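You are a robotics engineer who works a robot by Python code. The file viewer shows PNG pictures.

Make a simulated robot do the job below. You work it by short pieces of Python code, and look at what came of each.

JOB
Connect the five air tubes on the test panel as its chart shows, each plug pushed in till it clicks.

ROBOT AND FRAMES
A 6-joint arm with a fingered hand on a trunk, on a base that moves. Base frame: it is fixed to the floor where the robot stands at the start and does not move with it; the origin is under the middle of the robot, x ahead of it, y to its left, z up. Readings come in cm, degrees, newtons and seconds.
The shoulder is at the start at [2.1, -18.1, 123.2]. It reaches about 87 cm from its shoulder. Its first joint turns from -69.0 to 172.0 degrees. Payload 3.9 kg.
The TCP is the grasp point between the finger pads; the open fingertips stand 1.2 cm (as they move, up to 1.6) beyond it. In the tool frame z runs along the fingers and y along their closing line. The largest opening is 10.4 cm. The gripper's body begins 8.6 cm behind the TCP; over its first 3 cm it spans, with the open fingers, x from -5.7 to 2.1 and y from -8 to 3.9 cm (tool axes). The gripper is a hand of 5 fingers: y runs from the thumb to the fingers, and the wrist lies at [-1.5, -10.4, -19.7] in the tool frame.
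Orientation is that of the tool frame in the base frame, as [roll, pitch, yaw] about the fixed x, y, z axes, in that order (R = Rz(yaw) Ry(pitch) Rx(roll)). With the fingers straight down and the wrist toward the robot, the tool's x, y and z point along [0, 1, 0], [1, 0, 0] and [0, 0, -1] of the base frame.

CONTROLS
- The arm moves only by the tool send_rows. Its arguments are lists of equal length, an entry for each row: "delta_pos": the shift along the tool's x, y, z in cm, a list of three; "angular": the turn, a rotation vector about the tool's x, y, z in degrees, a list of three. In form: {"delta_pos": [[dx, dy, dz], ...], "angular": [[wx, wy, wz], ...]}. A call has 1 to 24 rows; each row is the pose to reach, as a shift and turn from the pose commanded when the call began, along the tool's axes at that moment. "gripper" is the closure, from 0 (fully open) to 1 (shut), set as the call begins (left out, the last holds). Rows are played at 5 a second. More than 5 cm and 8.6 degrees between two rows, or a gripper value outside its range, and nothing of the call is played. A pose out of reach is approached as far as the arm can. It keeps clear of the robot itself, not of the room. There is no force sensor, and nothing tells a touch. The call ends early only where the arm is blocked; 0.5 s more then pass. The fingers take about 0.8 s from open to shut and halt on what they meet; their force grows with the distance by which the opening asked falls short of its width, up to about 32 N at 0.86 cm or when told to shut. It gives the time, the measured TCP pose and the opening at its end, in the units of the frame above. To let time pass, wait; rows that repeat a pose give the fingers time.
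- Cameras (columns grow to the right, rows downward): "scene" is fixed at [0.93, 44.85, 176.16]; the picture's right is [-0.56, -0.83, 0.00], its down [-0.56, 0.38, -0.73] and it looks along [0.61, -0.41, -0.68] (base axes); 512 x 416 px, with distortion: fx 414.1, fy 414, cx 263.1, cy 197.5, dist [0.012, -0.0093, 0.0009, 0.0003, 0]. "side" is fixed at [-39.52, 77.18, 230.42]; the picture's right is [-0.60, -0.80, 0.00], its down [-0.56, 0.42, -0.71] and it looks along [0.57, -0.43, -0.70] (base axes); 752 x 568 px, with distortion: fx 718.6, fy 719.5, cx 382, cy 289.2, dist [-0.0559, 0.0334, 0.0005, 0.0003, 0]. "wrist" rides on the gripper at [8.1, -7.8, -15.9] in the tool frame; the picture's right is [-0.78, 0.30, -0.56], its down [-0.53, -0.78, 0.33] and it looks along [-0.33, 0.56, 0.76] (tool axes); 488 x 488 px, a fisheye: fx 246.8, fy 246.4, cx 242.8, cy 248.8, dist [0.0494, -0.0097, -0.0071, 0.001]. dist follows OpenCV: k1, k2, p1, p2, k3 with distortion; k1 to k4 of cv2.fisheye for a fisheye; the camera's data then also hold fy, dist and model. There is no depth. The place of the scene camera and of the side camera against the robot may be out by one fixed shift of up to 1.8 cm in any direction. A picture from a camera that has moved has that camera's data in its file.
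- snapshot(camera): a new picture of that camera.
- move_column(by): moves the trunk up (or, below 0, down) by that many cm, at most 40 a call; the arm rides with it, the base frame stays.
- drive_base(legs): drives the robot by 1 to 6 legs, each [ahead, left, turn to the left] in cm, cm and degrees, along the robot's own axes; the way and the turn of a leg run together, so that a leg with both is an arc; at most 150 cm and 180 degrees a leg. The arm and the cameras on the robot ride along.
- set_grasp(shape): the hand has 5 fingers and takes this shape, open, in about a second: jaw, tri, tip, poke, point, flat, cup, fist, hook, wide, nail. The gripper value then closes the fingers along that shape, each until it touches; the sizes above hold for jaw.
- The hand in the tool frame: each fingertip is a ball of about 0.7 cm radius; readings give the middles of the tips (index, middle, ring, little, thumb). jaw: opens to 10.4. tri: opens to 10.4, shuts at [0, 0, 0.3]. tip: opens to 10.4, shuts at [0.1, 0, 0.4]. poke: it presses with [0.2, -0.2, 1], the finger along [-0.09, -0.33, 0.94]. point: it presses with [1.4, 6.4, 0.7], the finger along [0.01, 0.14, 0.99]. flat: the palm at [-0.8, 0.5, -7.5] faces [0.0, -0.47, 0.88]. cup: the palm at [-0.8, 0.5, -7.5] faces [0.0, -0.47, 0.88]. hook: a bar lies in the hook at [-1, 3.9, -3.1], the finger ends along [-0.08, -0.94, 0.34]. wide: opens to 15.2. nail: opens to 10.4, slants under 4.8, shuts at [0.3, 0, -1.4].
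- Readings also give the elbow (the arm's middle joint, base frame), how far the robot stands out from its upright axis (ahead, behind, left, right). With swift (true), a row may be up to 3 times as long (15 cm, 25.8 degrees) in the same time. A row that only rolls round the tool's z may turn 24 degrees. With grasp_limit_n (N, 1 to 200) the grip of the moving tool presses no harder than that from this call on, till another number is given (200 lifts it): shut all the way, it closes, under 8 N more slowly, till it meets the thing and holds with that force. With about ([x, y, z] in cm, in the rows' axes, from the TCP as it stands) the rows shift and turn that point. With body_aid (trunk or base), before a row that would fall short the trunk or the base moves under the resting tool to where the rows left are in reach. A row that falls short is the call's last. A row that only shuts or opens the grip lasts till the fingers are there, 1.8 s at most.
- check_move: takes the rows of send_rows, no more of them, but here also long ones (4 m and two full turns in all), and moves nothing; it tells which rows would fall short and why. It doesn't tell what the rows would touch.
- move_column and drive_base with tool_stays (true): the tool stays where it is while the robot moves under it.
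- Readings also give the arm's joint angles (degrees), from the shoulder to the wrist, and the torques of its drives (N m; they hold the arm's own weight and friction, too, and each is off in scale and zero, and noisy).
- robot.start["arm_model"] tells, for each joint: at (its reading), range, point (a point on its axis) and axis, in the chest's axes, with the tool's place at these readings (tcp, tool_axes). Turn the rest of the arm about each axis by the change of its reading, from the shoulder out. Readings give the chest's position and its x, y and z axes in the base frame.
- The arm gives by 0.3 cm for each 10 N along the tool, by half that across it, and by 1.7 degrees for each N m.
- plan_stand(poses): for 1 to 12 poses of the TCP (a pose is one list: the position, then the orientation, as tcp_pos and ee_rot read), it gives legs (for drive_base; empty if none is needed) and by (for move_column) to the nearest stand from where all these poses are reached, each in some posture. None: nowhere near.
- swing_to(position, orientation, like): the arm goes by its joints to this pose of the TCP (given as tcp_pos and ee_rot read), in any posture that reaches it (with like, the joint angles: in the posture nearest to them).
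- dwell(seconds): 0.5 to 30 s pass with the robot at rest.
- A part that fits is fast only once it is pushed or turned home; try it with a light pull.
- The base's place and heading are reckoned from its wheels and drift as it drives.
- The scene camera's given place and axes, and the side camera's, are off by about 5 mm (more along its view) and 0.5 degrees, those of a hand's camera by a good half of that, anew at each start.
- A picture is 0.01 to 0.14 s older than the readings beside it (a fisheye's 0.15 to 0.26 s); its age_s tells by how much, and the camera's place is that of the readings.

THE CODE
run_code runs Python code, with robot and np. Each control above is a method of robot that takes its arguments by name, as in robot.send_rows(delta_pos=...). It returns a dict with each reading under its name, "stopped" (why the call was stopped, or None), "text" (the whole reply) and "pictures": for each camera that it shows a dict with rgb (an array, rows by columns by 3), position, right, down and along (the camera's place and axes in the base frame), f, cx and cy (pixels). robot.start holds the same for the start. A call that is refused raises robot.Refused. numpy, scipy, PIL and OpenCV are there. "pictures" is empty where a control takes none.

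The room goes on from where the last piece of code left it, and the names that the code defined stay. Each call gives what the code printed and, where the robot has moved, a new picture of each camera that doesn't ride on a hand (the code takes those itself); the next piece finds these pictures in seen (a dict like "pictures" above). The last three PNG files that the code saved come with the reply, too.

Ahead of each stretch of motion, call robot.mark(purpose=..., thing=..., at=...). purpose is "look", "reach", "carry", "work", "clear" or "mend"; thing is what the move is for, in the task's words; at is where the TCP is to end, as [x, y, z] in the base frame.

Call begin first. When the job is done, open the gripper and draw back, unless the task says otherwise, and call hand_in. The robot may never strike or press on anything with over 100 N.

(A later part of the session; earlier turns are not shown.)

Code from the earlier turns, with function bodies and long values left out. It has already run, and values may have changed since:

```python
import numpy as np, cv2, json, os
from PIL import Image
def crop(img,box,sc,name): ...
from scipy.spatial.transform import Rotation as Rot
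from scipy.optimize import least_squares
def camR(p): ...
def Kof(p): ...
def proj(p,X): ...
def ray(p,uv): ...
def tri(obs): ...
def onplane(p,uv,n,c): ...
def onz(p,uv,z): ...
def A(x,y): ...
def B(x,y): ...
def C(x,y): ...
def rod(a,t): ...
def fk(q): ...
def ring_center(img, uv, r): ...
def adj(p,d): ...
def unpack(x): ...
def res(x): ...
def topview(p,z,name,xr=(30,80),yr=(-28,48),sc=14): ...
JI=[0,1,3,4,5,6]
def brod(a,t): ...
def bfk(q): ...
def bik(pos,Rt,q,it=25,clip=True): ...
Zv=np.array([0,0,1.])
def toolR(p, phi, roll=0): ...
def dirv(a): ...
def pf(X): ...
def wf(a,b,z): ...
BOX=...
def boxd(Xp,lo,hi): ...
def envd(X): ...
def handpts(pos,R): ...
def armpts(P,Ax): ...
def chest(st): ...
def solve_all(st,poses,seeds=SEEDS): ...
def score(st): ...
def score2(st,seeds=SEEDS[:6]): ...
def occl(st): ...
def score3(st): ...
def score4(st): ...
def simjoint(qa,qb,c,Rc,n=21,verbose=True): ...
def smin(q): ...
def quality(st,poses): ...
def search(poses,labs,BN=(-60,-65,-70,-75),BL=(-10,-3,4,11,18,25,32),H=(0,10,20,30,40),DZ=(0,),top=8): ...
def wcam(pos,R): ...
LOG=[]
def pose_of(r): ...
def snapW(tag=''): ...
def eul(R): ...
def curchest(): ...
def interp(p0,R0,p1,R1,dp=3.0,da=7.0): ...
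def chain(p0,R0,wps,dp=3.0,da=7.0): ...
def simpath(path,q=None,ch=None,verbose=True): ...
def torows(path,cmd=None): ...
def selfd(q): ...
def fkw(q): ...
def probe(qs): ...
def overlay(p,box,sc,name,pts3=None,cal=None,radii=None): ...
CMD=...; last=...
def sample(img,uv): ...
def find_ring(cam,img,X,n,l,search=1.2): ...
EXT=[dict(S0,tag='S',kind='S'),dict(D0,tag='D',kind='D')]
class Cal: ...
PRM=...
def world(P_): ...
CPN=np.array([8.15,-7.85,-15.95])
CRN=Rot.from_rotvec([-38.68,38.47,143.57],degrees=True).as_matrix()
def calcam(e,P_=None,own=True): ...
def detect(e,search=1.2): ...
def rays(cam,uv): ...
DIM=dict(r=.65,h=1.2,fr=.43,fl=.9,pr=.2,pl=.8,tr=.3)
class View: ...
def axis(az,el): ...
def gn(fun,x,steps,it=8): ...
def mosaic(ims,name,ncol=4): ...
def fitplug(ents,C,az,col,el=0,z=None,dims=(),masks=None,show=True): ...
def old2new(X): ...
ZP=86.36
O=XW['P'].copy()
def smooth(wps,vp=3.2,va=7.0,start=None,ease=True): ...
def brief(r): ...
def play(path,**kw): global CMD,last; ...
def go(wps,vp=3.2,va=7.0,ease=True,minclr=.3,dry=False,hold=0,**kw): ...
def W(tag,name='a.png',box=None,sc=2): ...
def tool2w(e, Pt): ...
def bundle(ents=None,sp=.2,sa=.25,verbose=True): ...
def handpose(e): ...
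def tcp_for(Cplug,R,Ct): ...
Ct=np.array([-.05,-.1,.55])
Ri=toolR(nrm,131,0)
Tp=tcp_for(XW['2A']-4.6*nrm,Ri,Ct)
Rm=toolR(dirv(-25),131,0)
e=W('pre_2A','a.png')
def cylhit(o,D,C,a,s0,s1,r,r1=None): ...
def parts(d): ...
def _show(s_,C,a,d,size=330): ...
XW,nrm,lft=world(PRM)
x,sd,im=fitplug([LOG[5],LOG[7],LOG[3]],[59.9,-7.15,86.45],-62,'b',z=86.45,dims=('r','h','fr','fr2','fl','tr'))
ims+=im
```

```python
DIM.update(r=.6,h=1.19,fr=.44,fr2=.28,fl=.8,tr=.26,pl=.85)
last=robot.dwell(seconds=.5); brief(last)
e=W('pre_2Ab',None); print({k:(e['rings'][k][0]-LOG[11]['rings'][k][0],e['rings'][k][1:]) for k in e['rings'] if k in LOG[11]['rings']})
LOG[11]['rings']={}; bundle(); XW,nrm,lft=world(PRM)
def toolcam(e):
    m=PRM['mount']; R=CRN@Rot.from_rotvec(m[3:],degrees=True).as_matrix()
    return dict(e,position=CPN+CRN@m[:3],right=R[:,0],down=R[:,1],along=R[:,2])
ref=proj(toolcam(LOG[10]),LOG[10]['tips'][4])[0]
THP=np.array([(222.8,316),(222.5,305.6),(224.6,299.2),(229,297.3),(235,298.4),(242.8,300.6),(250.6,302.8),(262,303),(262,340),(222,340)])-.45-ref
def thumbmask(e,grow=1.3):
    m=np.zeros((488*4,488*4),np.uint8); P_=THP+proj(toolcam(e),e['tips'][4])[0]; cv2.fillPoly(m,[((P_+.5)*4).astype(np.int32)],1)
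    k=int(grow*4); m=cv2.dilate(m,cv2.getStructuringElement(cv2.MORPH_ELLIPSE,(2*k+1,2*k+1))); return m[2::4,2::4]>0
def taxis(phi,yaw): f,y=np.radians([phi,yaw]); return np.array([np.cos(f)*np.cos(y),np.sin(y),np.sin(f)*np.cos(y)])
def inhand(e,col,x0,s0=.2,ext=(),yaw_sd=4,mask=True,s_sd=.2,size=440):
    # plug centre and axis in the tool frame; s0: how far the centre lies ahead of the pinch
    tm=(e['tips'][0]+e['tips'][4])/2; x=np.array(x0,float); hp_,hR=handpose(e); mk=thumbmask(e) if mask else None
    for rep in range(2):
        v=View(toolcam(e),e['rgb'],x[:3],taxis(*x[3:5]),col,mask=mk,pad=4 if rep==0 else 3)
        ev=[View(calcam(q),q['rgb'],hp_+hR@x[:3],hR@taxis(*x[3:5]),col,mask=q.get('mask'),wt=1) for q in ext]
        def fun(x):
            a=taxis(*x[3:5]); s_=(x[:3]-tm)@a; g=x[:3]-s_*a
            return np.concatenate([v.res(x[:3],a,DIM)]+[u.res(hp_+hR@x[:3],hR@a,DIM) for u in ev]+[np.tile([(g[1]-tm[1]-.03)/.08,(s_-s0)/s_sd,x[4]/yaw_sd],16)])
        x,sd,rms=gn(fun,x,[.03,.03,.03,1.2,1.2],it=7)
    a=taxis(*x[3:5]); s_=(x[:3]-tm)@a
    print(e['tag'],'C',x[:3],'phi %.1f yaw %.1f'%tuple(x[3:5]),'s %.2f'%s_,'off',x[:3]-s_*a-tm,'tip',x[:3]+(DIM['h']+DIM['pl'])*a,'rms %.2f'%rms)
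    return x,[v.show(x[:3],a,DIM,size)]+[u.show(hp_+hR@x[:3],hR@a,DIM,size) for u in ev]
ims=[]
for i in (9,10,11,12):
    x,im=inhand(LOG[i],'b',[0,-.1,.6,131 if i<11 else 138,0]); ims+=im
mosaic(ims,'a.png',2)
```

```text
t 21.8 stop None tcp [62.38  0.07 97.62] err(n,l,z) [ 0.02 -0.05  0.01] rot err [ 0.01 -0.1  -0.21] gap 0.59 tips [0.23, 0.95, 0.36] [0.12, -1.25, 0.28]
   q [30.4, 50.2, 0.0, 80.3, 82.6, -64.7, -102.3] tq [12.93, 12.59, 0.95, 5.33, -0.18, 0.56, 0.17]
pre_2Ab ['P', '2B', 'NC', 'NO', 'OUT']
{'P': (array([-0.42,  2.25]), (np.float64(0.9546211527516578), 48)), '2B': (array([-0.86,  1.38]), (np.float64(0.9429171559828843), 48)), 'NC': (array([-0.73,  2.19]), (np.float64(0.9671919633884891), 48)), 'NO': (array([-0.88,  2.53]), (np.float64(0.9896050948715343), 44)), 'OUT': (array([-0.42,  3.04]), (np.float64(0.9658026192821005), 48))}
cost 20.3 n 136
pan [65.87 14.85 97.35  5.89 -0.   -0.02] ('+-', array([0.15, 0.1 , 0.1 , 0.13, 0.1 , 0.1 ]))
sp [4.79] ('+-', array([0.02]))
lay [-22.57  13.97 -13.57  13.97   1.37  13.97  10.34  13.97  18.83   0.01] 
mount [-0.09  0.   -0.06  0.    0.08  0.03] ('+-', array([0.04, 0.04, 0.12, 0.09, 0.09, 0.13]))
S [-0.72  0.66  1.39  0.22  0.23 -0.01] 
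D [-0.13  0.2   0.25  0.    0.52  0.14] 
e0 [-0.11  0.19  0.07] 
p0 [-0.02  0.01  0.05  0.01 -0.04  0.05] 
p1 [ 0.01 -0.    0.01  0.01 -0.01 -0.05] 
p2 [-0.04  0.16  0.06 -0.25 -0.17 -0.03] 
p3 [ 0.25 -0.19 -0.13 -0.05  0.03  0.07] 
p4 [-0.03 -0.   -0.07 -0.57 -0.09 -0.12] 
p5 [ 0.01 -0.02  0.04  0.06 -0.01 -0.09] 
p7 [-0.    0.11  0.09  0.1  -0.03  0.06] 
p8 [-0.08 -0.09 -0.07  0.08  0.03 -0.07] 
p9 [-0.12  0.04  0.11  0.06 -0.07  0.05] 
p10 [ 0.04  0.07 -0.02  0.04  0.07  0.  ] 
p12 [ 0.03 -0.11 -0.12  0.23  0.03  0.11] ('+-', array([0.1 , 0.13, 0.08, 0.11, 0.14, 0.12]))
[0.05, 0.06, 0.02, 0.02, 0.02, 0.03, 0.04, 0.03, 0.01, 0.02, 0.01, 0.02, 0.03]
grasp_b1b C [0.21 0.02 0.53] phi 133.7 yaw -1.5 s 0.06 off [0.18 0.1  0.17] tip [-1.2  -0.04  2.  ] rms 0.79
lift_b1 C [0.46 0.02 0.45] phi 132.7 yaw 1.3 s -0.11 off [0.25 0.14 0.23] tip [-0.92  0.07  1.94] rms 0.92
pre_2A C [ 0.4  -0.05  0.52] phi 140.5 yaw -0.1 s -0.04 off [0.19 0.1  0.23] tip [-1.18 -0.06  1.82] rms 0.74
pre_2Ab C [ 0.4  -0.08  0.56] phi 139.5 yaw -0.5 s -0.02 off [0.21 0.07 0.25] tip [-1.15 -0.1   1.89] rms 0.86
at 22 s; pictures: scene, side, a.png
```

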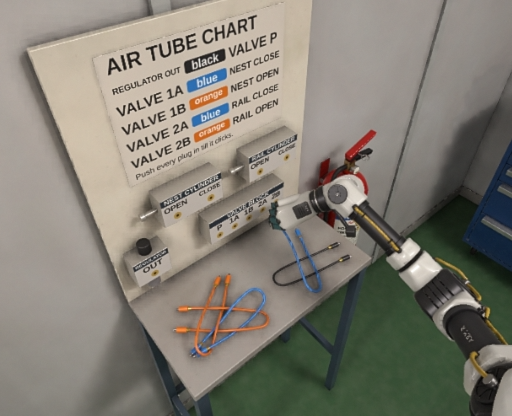

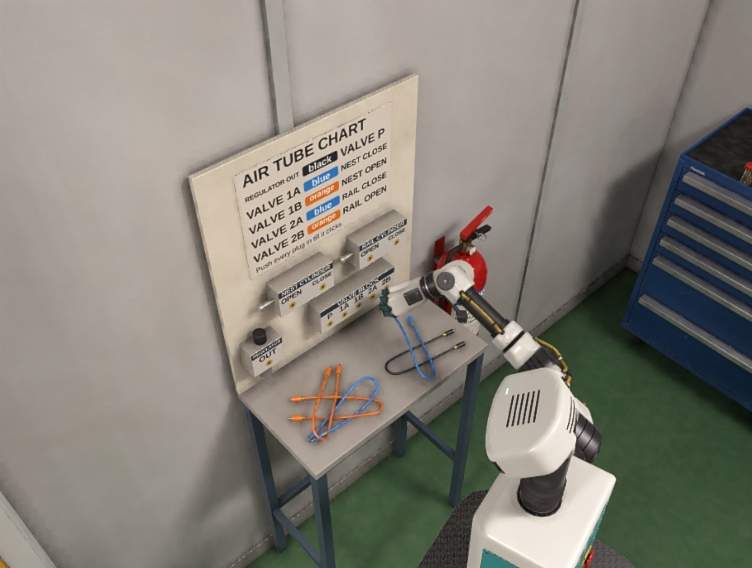

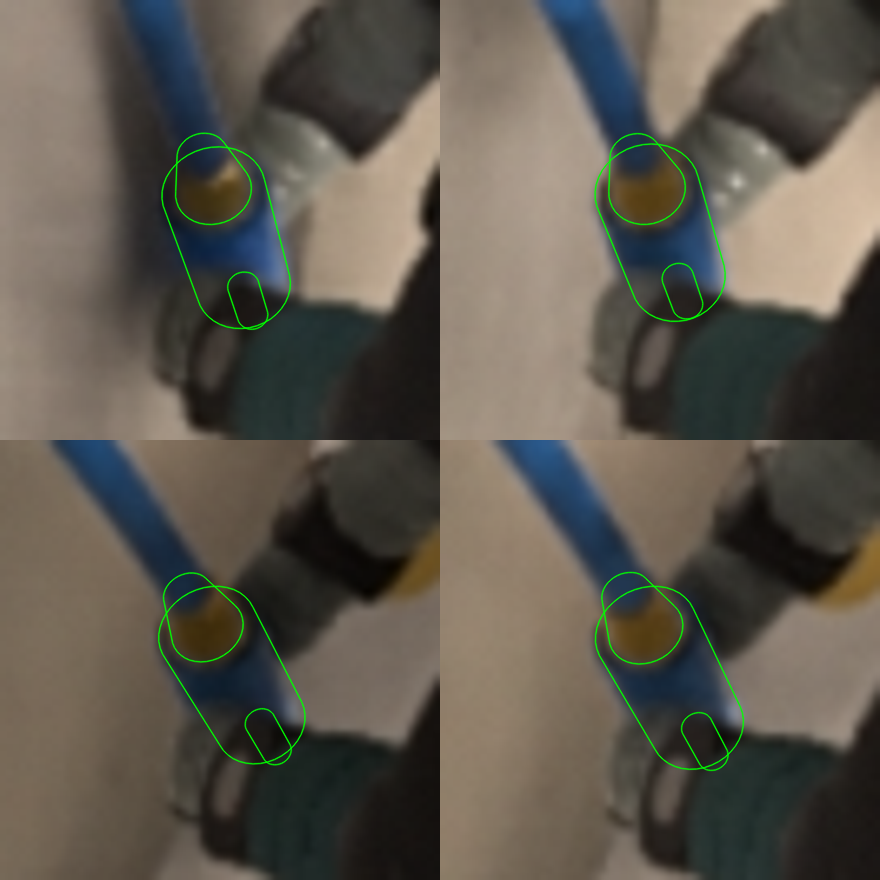

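```python
def locate(e,sp=.15,sa=.25,verbose=True):
    X,n,l=world(PRM); ks=list(e['rings']); key=f"p{e['i']}"
    def rs(d):
        P_=dict(PRM); P_[key]=d
        r=(proj(calcam(e,P_),[X[k] for k in ks])-np.array([e['rings'][k][0] for k in ks])).ravel()/.07 if ks else []
        return np.r_[r,d/np.r_[[sp]*3,[sa]*3]]
    f=least_squares(rs,np.zeros(6),loss='soft_l1',f_scale=2); PRM[key]=f.x; hp_,hR=handpose(e); d=hp_-CMD[0]
    if verbose: print('locate',ks,'res px',np.round(np.abs(f.fun[:-6]).max()*.07,2) if ks else None,'corr',f.x,'hand-cmd(n,l,z)',np.array([d@nrm,d@lft,d[2]]),Rot.from_matrix(hR@CMD[1].T).as_rotvec(degrees=True))
    return hp_,hR
def tipof(x): return x[:3]+(DIM['h']+DIM['pl'])*taxis(*x[3:5])
def report(e,x,port):
    hp_,hR=handpose(e); t=hp_+hR@tipof(x)-XW[port]; a=hR@taxis(*x[3:5]); cc=hp_+hR@x[:3]-XW[port]
    print(port,'tip(n,l,z)',np.array([t@nrm,t@lft,t[2]]),'centre',np.array([cc@nrm,cc@lft,cc[2]]),'axis yaw %.1f pitch %.1f'%(np.degrees(np.arcsin(a@lft)),np.degrees(np.arcsin(a[2]))))
def aim(e,x,port,depth,R,dl=0,dz=0):
    # command that puts the pin's tip at the port + depth along the normal, with the hand's error as last seen
    hp_,hR=handpose(e); dR=hR@e['cmd'][1].T
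    return XW[port]+depth*nrm+dl*lft+dz*Zv-(dR@R)@tipof(x)-(hp_-e['cmd'][0]),R
def W(tag,name='a.png',box=None,sc=2,loc=True):
    e=snapW(tag); e['cmd']=(CMD[0].copy(),CMD[1].copy()); detect(e)
    if name: overlay(e,box or (0,0,488,488),sc,name)
    if loc: locate(e)
    return e
e=LOG[12]; e['cmd']=CMD; locate(e); xh=np.array([.4,-.07,.54,139.8,0]); report(e,xh,'2A')
Ri=toolR(nrm,138.5,0)
go([aim(e,xh,'2A',-.6,Ri)],vp=1.2,va=4,hold=3,minclr=0)
e=W('near_2A',None); xh,im=inhand(e,'b',xh,s0=0); report(e,xh,'2A')
im.append(overlay(e,(195,250,285,340),440/90,None,[XW['2A']],calcam(e),[.95])); 
for k in ('scene','side'):
    cam=calcam(EXT[0 if k=='scene' else 1]); u,v=proj(cam,CMD[0])[0].astype(int); im.append(overlay(robot.snapshot(camera=k)['pictures'][k],(u-22,v-22,u+22,v+22),10,None))
mosaic(im,'a.png',2)
```

```text
locate ['P', '2B', 'NC', 'NO', 'OUT'] res px 0.05 corr [ 0.04 -0.12 -0.12  0.24  0.02  0.12] hand-cmd(n,l,z) [ 0.02 -0.12 -0.08] [ 0.25 -0.08 -0.09]
2A tip(n,l,z) [-2.82 -0.11 -0.17] centre [-4.84 -0.11 -0.48] axis yaw -0.1 pitch 8.9
q_end [  46.   43.   64.   73.  -78. -104.] err 0.00 armclr 9.5 handclr 2.4 smin 5.6 maxstep 6 margin 37
rows 7 selfd 10.4
t 23.3 stop None tcp [64.58  0.52 98.02] err(n,l,z) [-0.03  0.06 -0.03] rot err [-0.16  0.1   0.18] gap 0.59 tips [0.23, 0.95, 0.36] [0.12, -1.25, 0.28]
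   q [45.5, 42.8, 0.0, 66.1, 72.7, -78.3, -103.2] tq [14.82, 9.39, 0.8, 6.51, -0.04, 0.59, 0.17]
locate ['P', '1A', '2B', 'NC', 'NO', 'OUT'] res px 0.04 corr [ 0.13 -0.1  -0.08  0.19 -0.08  0.05] hand-cmd(n,l,z) [ 0.09 -0.02 -0.06] [0.03 0.01 0.22]
near_2A C [ 0.47 -0.11  0.46] phi 140.9 yaw 1.4 s -0.14 off [0.19 0.04 0.23] tip [-1.11 -0.07  1.75] rms 1.01
2A tip(n,l,z) [-0.64  0.1   0.07] centre [-2.68  0.05 -0.02] axis yaw 1.6 pitch 2.4
at 23 s; pictures: scene, side, a.png
```

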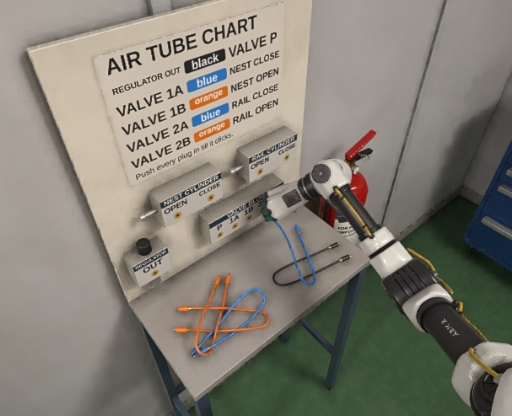

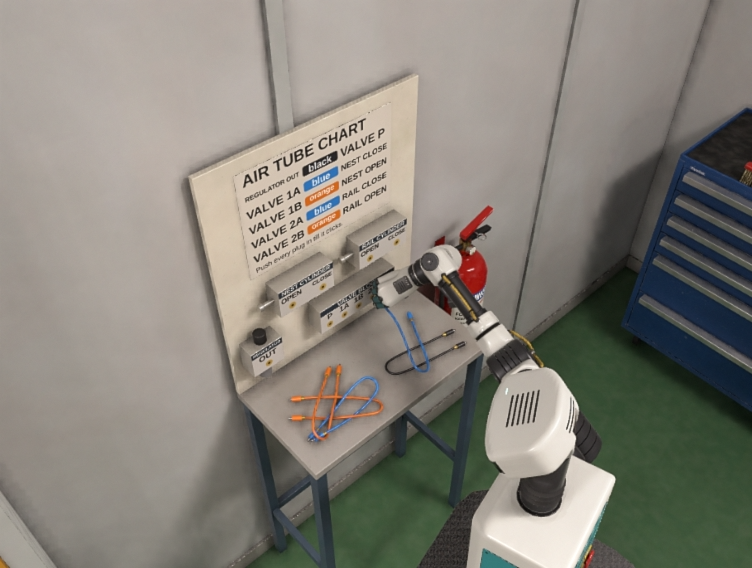

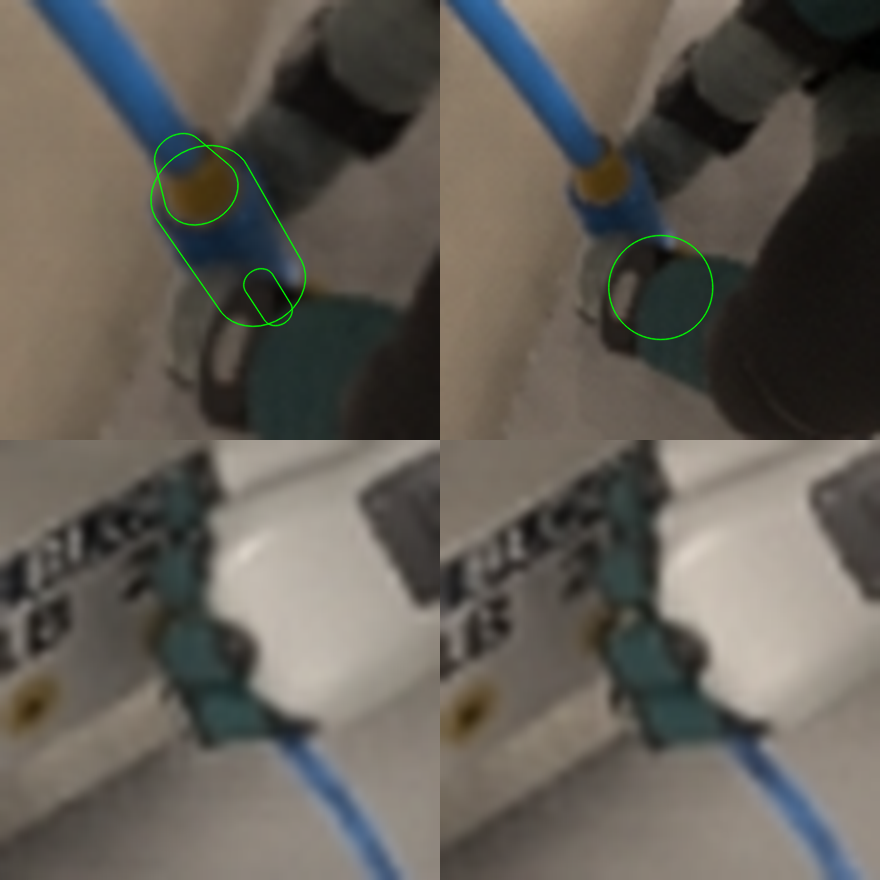

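```python
xh=np.array([.44,-.09,.5,140.6,.5])
robot.mark(purpose='work',thing='blue air tube plug into VALVE 2A',at=aim(e,xh,'2A',.85,Ri)[0].tolist())
go([aim(e,xh,'2A',-.35,Ri),aim(e,xh,'2A',.35,Ri)],vp=.35,hold=2,minclr=0)
def look(tag,port,col,s0=0,mask=True,size=440):
    global xh
    e=W(tag,None); xh,im=inhand(e,col,xh,s0=s0,mask=mask,size=size); report(e,xh,port)
    im.append(overlay(e,(195,250,285,340),size/90,None,[XW[port]],calcam(e),[.95]))
    for k in ('scene','side'):
        cam=calcam(EXT[0 if k=='scene' else 1]); u,v=proj(cam,XW[port]-nrm)[0].astype(int); im.append(overlay(robot.snapshot(camera=k)['pictures'][k],(u-22,v-22,u+22,v+22),size/44,None))
    mosaic(im,'a.png',2); return e
e=look('in_2A','2A','b')
```

```text
q_end [  50.   41.   60.   71.  -79. -107.] err 0.00 armclr 8.7 handclr 1.4 smin 5.2 maxstep 2 margin 36
rows 7 selfd 10.4
t 24.9 stop None tcp [65.31  0.52 98.13] err(n,l,z) [-0.25  0.08  0.12] rot err [-0.17  0.2   0.08] gap 0.58 tips [0.07, 0.94, 0.39] [0.09, -1.06, 0.31]
   q [48.8, 41.5, 0.0, 61.5, 71.2, -79.1, -105.6] tq [16.22, 9.52, 0.78, 6.43, -0.4, 1.29, -0.02]
locate ['P', '1A', '2B', 'NC', 'NO', 'OUT'] res px 0.05 corr [ 0.18 -0.25 -0.19  0.27 -0.06  0.3 ] hand-cmd(n,l,z) [-0.12 -0.07 -0.  ] [0.1  0.14 0.38]
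in_2A C [0.44 0.01 0.72] phi 145.2 yaw 0.1 s -0.09 off [0.29 0.07 0.42] tip [-1.23  0.02  1.89] rms 0.89
2A tip(n,l,z) [0.26 0.05 0.05] centre [-1.76  0.03 -0.18] axis yaw 0.5 pitch 6.6
at 25 s; pictures: scene, side, a.png
```

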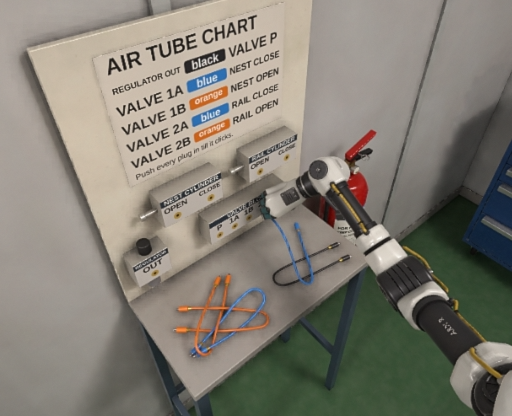

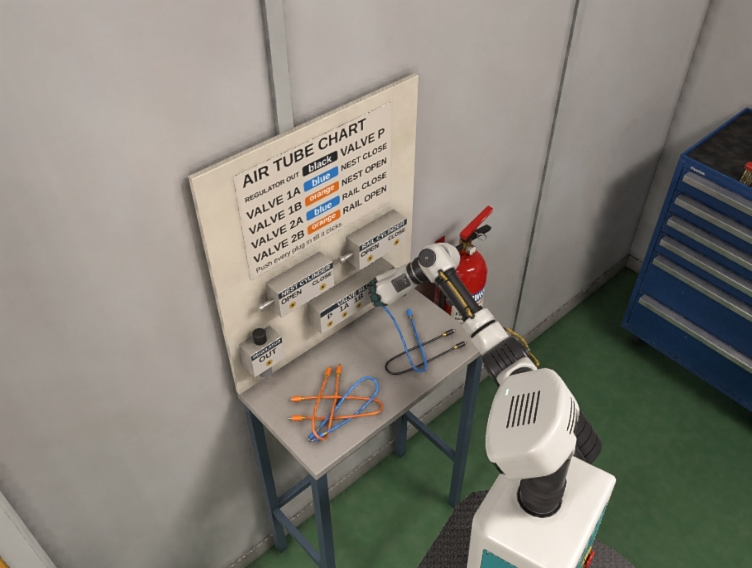

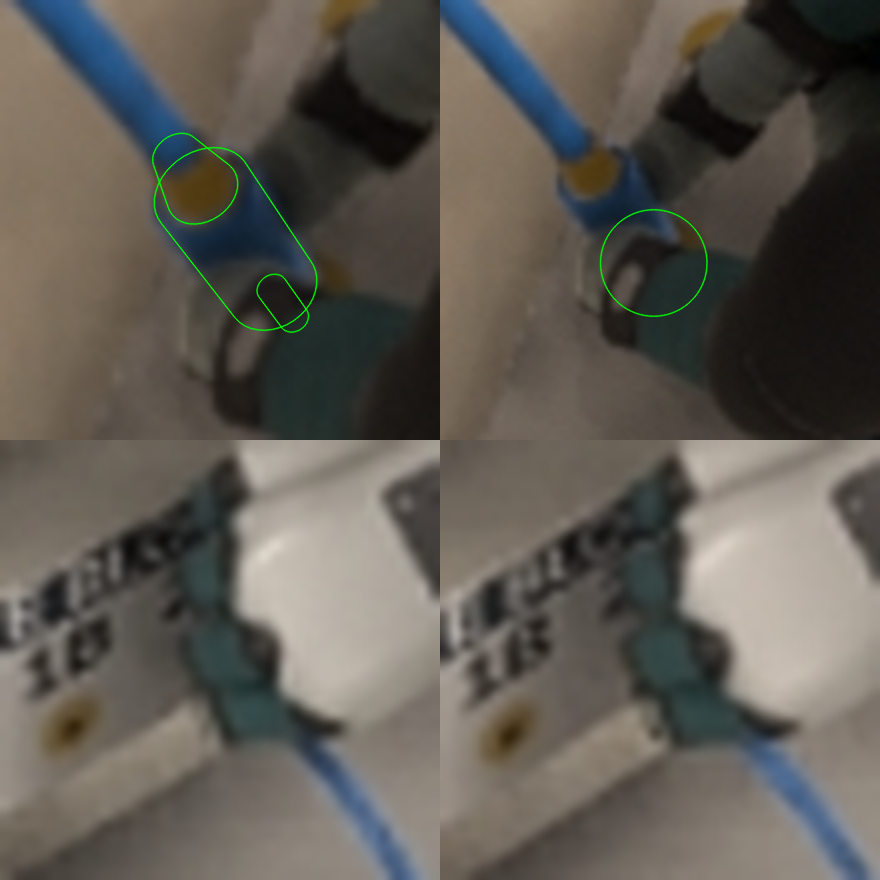

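```python
ims=[]
for i in (10,12,13,14):
    e_=LOG[i]; im=Image.fromarray(np.clip(e_['rgb'].astype(float)*1.9,0,255).astype(np.uint8)).crop((205,255,275,325)).resize((630,630),Image.BICUBIC); im=np.array(im)
    for g in range(0,630,90): im[g,::6]=255; im[::6,g]=255
    ims.append(im)
mosaic(ims,'a.png',2)
def jtf(F,pt_tool=np.zeros(3)):
    c,Rc=curchest(); q=np.array(last['joint angles'])[None]; p,R,P,Ax=bfk(q); x=p[0]+R[0]@pt_tool
    return np.array([np.cross(Ax[0,j],x-P[0,j])@(Rc.T@F) for j in JI])/100
print('push 10N n',jtf(10*nrm),'up',jtf(10*Zv),'left',jtf(10*lft))
print('seen',np.array([16.22,9.52,6.43,-.4,1.29,-.02])-np.array([14.82,9.39,6.51,-.04,.59,.17]))
```

```text
push 10N n [ 2.42 -0.67  0.8  -0.04  1.86 -0.32] up [ 6.07  2.13  3.48  0.64  1.11 -0.17] left [ 0.61 -6.49  1.61  2.3  -0.44  0.12]
seen [ 1.4   0.13 -0.08 -0.36  0.7  -0.19]
at 25 s; pictures: a.png
```

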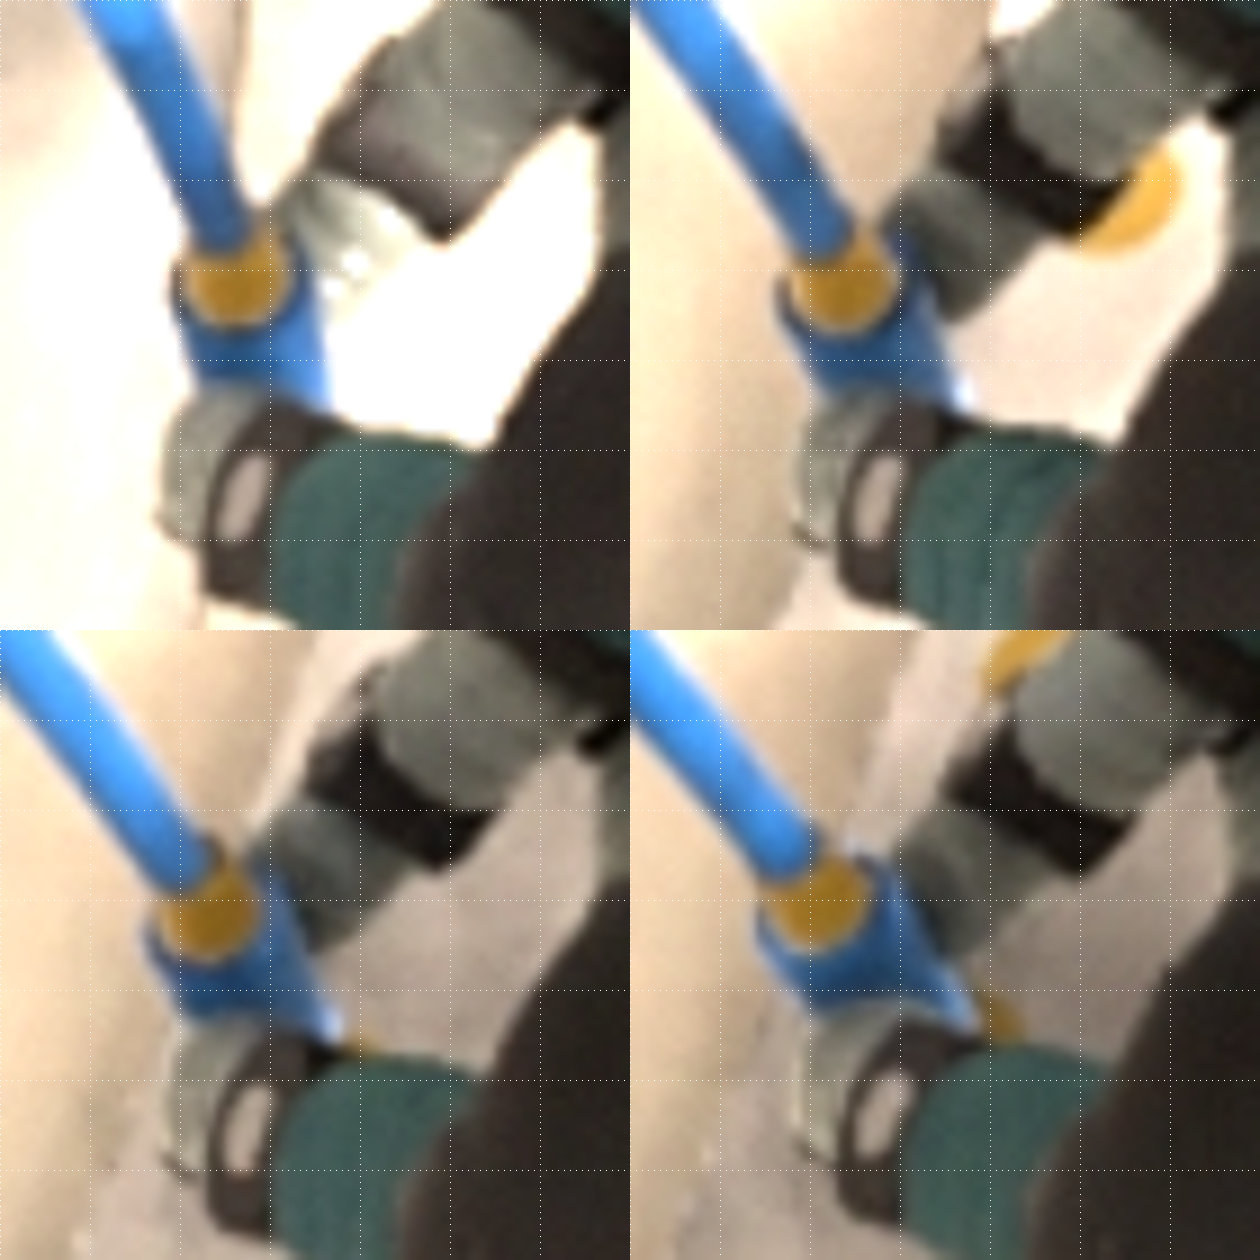

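```python
go([(CMD[0]-.17*nrm+[0,0,.38],CMD[1])],vp=.3,hold=2,minclr=0)
e=look('in_2A2','2A','b')
def seq(idx,name='b.png',gain=1.7):
    ims=[]
    for i in idx:
        e_=LOG[i]; im=np.array(Image.fromarray(np.clip(e_['rgb'].astype(float)*gain,0,255).astype(np.uint8)).crop((205,255,275,325)).resize((490,490),Image.BICUBIC))
        for g in range(0,490,70): im[g,::6]=255; im[::6,g]=255
        ims.append(im)
    mosaic(ims,name,3)
seq([-3,-2,-1])
```

```text
q_end [  49.   42.   60.   71.  -79. -106.] err 0.00 armclr 8.7 handclr 1.5 smin 5.1 maxstep 2 margin 36
rows 6 selfd 10.6
t 26.4 stop None tcp [65.51  0.46 98.3 ] err(n,l,z) [ 0.12  0.   -0.09] rot err [-0.15  0.    0.08] gap 0.52 tips [0.07, 0.94, 0.39] [0.07, -1.03, 0.17]
   q [48.6, 41.7, 0.0, 62.3, 71.3, -79.2, -105.1] tq [16.59, 11.13, 0.88, 6.26, -0.31, 1.0, 0.06]
locate ['P', '1A', '2B', 'NC', 'NO', 'OUT'] res px 0.1 corr [ 0.04 -0.16 -0.07  0.21  0.11  0.24] hand-cmd(n,l,z) [ 0.09 -0.07 -0.15] [0.06 0.11 0.32]
in_2A2 C [ 0.46 -0.02  0.7 ] phi 143.9 yaw -1.7 s -0.07 off [0.34 0.02 0.46] tip [-1.19 -0.08  1.9 ] rms 0.87
2A tip(n,l,z) [ 0.29 -0.04  0.24] centre [-1.74  0.    0.05] axis yaw -1.4 pitch 5.3
at 26 s; pictures: scene, side, a.png, b.png
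```

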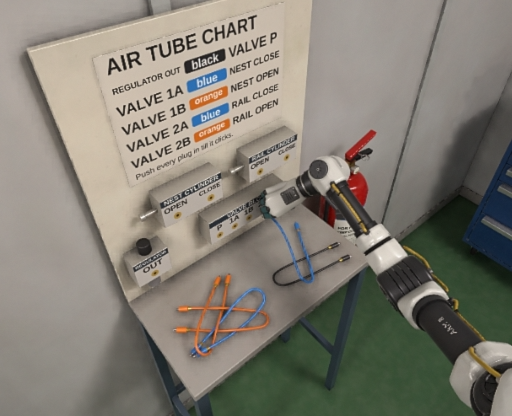

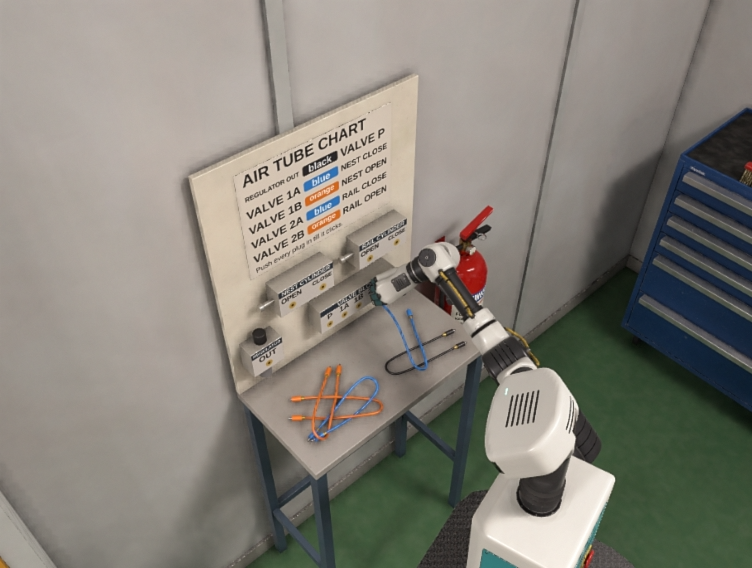

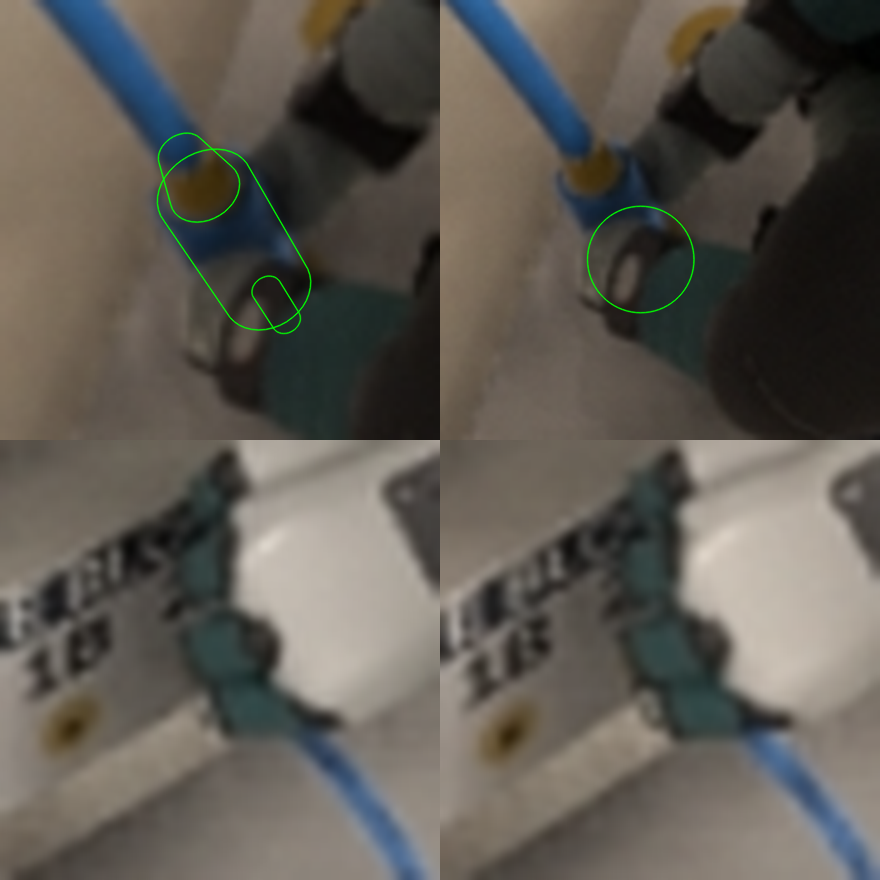

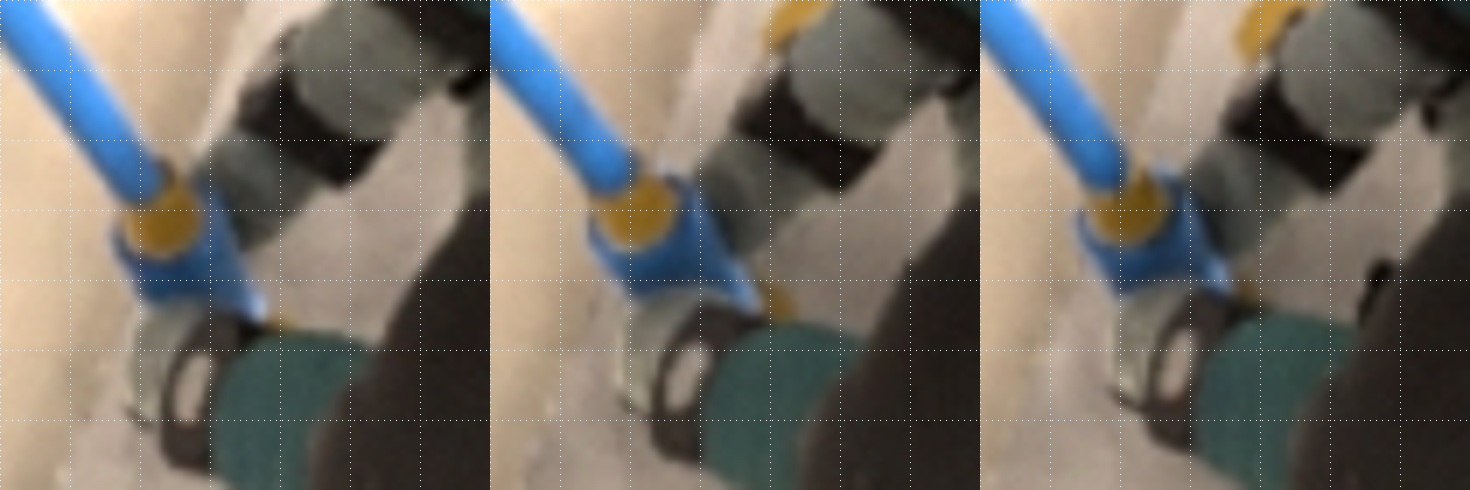

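```python
def autothumb(e,grow=1.3):
    # slide the thumb outline to where the picture's thumb is
    return thumbmask(e,grow)
def inhand(e,col,x0,s0=0,ext=(),yaw_sd=4,mask=True,s_sd=.3,y0=None,y_sd=.08,size=440,grow=1.6,quiet=False,tipn=None):
    tm=(e['tips'][0]+e['tips'][4])/2; x=np.array(x0,float); hp_,hR=handpose(e); mk=(thumbmask(e,grow) if mask is True else (None if mask is False else mask))
    yy=tm[1] if y0 is None else y0
    for rep in range(2):
        v=View(toolcam(e),e['rgb'],x[:3],taxis(*x[3:5]),col,mask=mk,pad=4 if rep==0 else 3)
        ev=[View(calcam(q),q['rgb'],hp_+hR@x[:3],hR@taxis(*x[3:5]),col,mask=q.get('mask'),wt=1) for q in ext]
        def fun(x):
            a=taxis(*x[3:5]); s_=(x[:3]-tm)@a; g=x[:3]-s_*a; pr=[(g[1]-yy)/y_sd,(s_-s0)/s_sd,x[4]/yaw_sd]
            if tipn: pr.append(((hp_+hR@tipof(x)-XW[tipn[0]])@nrm-tipn[1])/.04)
            return np.concatenate([v.res(x[:3],a,DIM)]+[u.res(hp_+hR@x[:3],hR@a,DIM) for u in ev]+[np.tile(pr,16)])
        x,sd,rms=gn(fun,x,[.03,.03,.03,1.2,1.2],it=7)
    a=taxis(*x[3:5]); s_=(x[:3]-tm)@a
    print(e['tag'],'C',x[:3],'phi %.1f yaw %.1f'%tuple(x[3:5]),'s %.2f'%s_,'off',x[:3]-s_*a-tm,'tip',tipof(x),'rms %.2f'%rms)
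    return x,[v.show(x[:3],a,DIM,size)]+[u.show(hp_+hR@x[:3],hR@a,DIM,size) for u in ev]
ims=[]
for i in (8,9,10,12,13,14,15):
    e_=LOG[i]
    x,im=inhand(e_,'b',[.4,-.1,.5,131 if i<11 else 141,0],y0=-.11,y_sd=.03,s_sd=1,yaw_sd=15,mask=(i!=8),size=330,grow=2.2 if i>13 else 1.5); ims+=im
    if i>11: report(e_,x,'2A')
mosaic(ims,'a.png',4)
```

```text
grasp_b1 C [ 0.04 -0.1   0.61] phi 132.6 yaw -1.0 s 0.09 off [ 0.25 -0.14  0.22] tip [-1.34 -0.14  2.11] rms 1.19
grasp_b1b C [ 0.44 -0.12  0.15] phi 132.1 yaw 1.1 s -0.36 off [ 0.12 -0.03  0.11] tip [-0.92 -0.08  1.67] rms 0.79
lift_b1 C [ 0.5  -0.1   0.28] phi 133.8 yaw -0.5 s -0.27 off [0.18 0.01 0.17] tip [-0.92 -0.12  1.75] rms 0.92
pre_2Ab C [ 0.68 -0.13  0.24] phi 135.0 yaw 4.7 s -0.41 off [0.22 0.05 0.21] tip [-0.75  0.04  1.67] rms 0.84
2A tip(n,l,z) [-3.22 -0.   -0.35] centre [-5.25 -0.17 -0.5 ] axis yaw 4.6 pitch 4.1
near_2A C [ 0.86 -0.17  0.07] phi 133.7 yaw 8.5 s -0.65 off [0.24 0.08 0.22] tip [-0.54  0.13  1.53] rms 0.96
2A tip(n,l,z) [-1.22  0.3  -0.15] centre [-3.22 -0.01  0.01] axis yaw 8.8 pitch -4.7
in_2A C [ 0.61 -0.13  0.38] phi 144.3 yaw 1.4 s -0.42 off [ 0.19 -0.06  0.27] tip [-1.04 -0.08  1.57] rms 0.85
2A tip(n,l,z) [-0.09 -0.05  0.16] centre [-2.12 -0.11 -0.04] axis yaw 1.7 pitch 5.7
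in_2A2 C [ 0.49 -0.1   0.57] phi 144.7 yaw -2.5 s -0.18 off [ 0.28 -0.06  0.39] tip [-1.17 -0.19  1.74] rms 0.83
2A tip(n,l,z) [ 0.17 -0.16  0.35] centre [-1.85 -0.08  0.13] axis yaw -2.2 pitch 6.1
at 26 s; pictures: a.png
```

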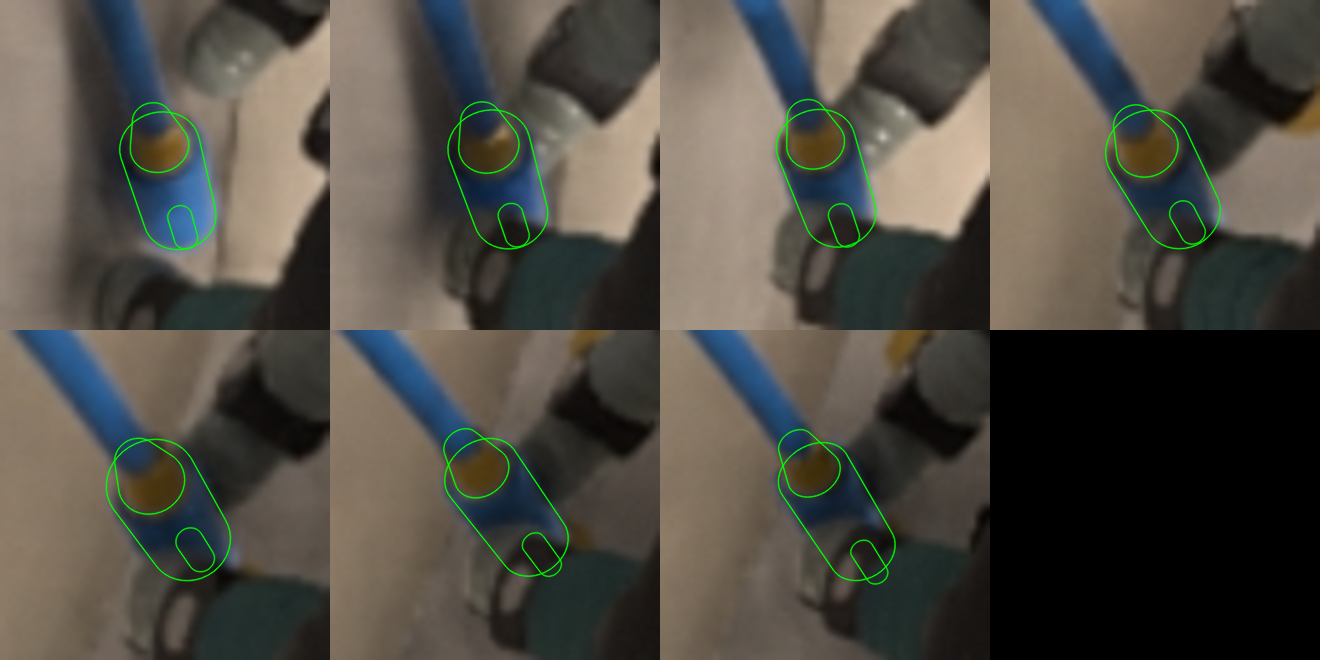

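```python
for i in (14,15):
    x,im=inhand(LOG[i],'b',[.5,-.1,.5,144,0],y0=-.08,y_sd=.05,s_sd=1,yaw_sd=3,grow=2.2,tipn=('2A',0.0)); report(LOG[i],x,'2A')
e=LOG[15]; xh=x.copy(); Ri=toolR(nrm,141,0)
go([(CMD[0]-.3*nrm,CMD[1]),aim(e,xh,'2A',-.3,Ri)],vp=.3,va=1.5,hold=2,minclr=0)
def look(tag,port,col,size=440,**kw):
    global xh
    e=W(tag,None); xh,im=inhand(e,col,xh,size=size,**kw); report(e,xh,port)
    im.append(overlay(e,(195,250,285,340),size/90,None,[XW[port]],calcam(e),[.95]))
    for k in ('scene','side'):
        cam=calcam(EXT[0 if k=='scene' else 1]); u,v=proj(cam,XW[port]-nrm)[0].astype(int); im.append(overlay(robot.snapshot(camera=k)['pictures'][k],(u-22,v-22,u+22,v+22),size/44,None))
    mosaic(im,'a.png',2); return e
e=look('near_2A3','2A','b',y0=-.08,y_sd=.05,s0=-.3,s_sd=.1,yaw_sd=3,grow=2.2); seq([-3,-2,-1])
```

```text
in_2A C [ 0.58 -0.09  0.47] phi 144.3 yaw 1.2 s -0.33 off [ 0.23 -0.02  0.32] tip [-1.08 -0.04  1.66] rms 0.85
2A tip(n,l,z) [ 0.   -0.01  0.12] centre [-2.03 -0.07 -0.08] axis yaw 1.6 pitch 5.7
in_2A2 C [ 0.62 -0.1   0.46] phi 142.0 yaw 0.2 s -0.33 off [ 0.29 -0.05  0.38] tip [-0.99 -0.09  1.71] rms 0.83
2A tip(n,l,z) [ 0.02 -0.06  0.25] centre [-2.02 -0.08  0.13] axis yaw 0.5 pitch 3.4
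q_end [  51.   41.   59.   70.  -81. -105.] err 0.00 armclr 8.4 handclr 1.7 smin 5.1 maxstep 1 margin 34
rows 7 selfd 10.2
t 28.3 stop None tcp [65.21  0.49 98.25] err(n,l,z) [0.11 0.   0.03] rot err [ 0.01 -0.08  0.01] gap 0.0 tips [0.33, -0.51, -0.01] [-0.69, 0.34, -0.11]
   q [50.0, 41.2, 0.0, 61.0, 70.1, -81.2, -104.1] tq [15.97, 8.54, 0.66, 6.61, 0.09, 0.49, 0.17]
locate ['P', '1A', '2B', 'NC', 'NO', 'OUT'] res px 0.13 corr [ 0.05 -0.19 -0.15  0.27 -0.11  0.18] hand-cmd(n,l,z) [ 0.12 -0.11 -0.04] [ 0.28 -0.19  0.19]
near_2A3 C [ 1.7  -0.08  0.35] phi 111.1 yaw -0.2 s -0.29 off [1.77 0.   0.68] tip [ 0.96 -0.09  2.25] rms 0.66
2A tip(n,l,z) [-1.43 -0.04 -1.54] centre [-3.21 -0.04 -0.53] axis yaw 0.1 pitch -29.7
at 28 s; pictures: scene, side, a.png, b.png
```

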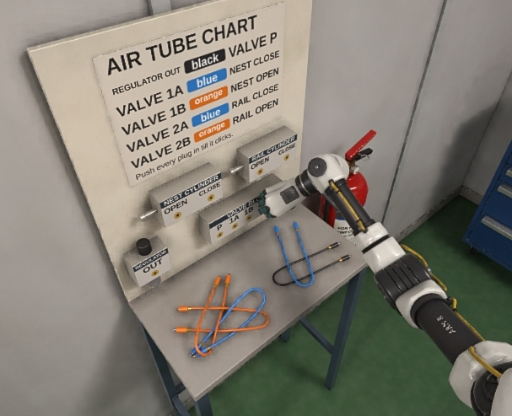

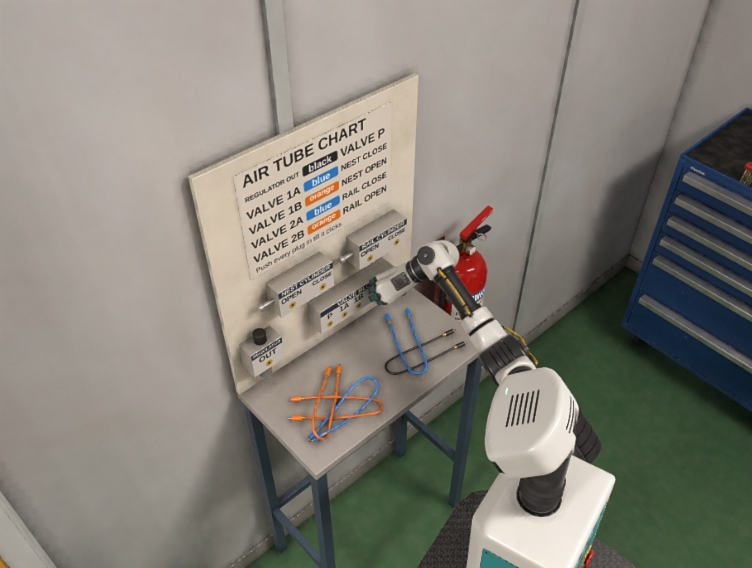

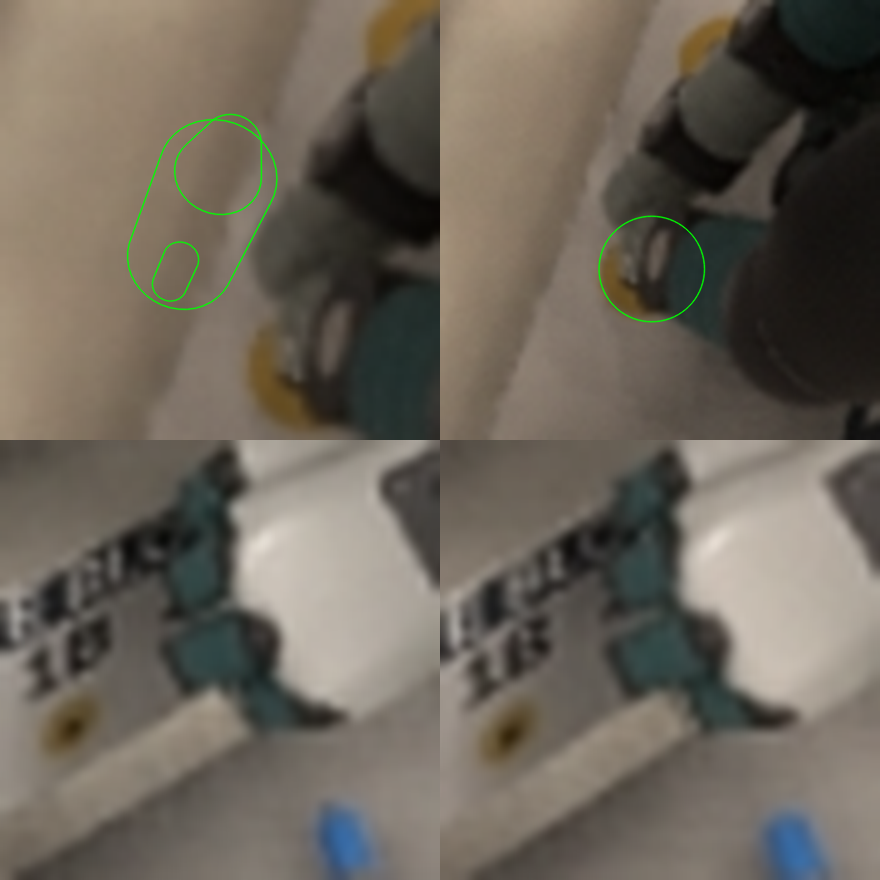

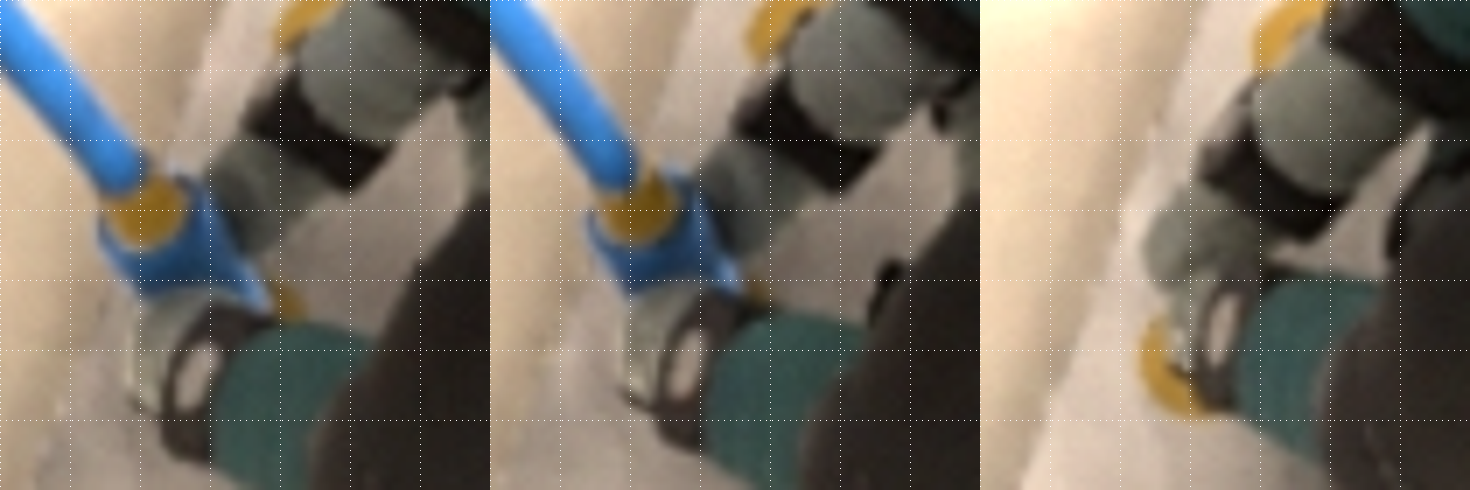

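```python
e=LOG[-1]; overlay(e,(0,0,488,488),2,'a.png')
def ext(k):
    p=robot.snapshot(camera={'S':'scene','D':'side'}[k])['pictures'][{'S':'scene','D':'side'}[k]]; return dict(p,kind=k,tag=k)
def ptop(e,z=None,name=None,nr=(-30,7),lr=(-37,30),sc=16):
    cam=calcam(e); z=ZP if z is None else z; ns=np.arange(nr[1],nr[0],-1/sc); ls=np.arange(lr[1],lr[0],-1/sc); N_,L_=np.meshgrid(ns,ls,indexing='ij')
    G=np.array([O[0],O[1],z])+N_[...,None]*nrm+L_[...,None]*lft; uv=proj(cam,G.reshape(-1,3)).reshape(*N_.shape,2).astype(np.float32)
    im=cv2.remap(e['rgb'],uv[...,0],uv[...,1],cv2.INTER_CUBIC).copy()
    for a in range(int(np.ceil(nr[0]/5)*5),int(nr[1])+1,5):
        for b in range(int(np.ceil(lr[0]/5)*5),int(lr[1])+1,5):
            c_=(int((lr[1]-b)*sc),int((nr[1]-a)*sc)); cv2.drawMarker(im,c_,(255,255,255),cv2.MARKER_CROSS,5,1)
            if a%10==0 and b%10==0: cv2.putText(im,f'{a},{b}',(c_[0]+3,c_[1]-3),0,.35,(255,255,0),1)
    if name: Image.fromarray(im).save(name)
    return im
O=XW['P'].copy(); ZP=86.48; ZT=ZP-.6; BOX['table'][1][2]=ZT
for k in BOX:
    if k not in('table','panel','wall','ext'): BOX[k][0][2]+=.2; BOX[k][1][2]+=.2
eS=ext('S'); eD=ext('D'); ptop(eS,name='b.png'); ptop(e,name='c.png');
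```

```text
at 28 s; pictures: a.png, b.png, c.png
```

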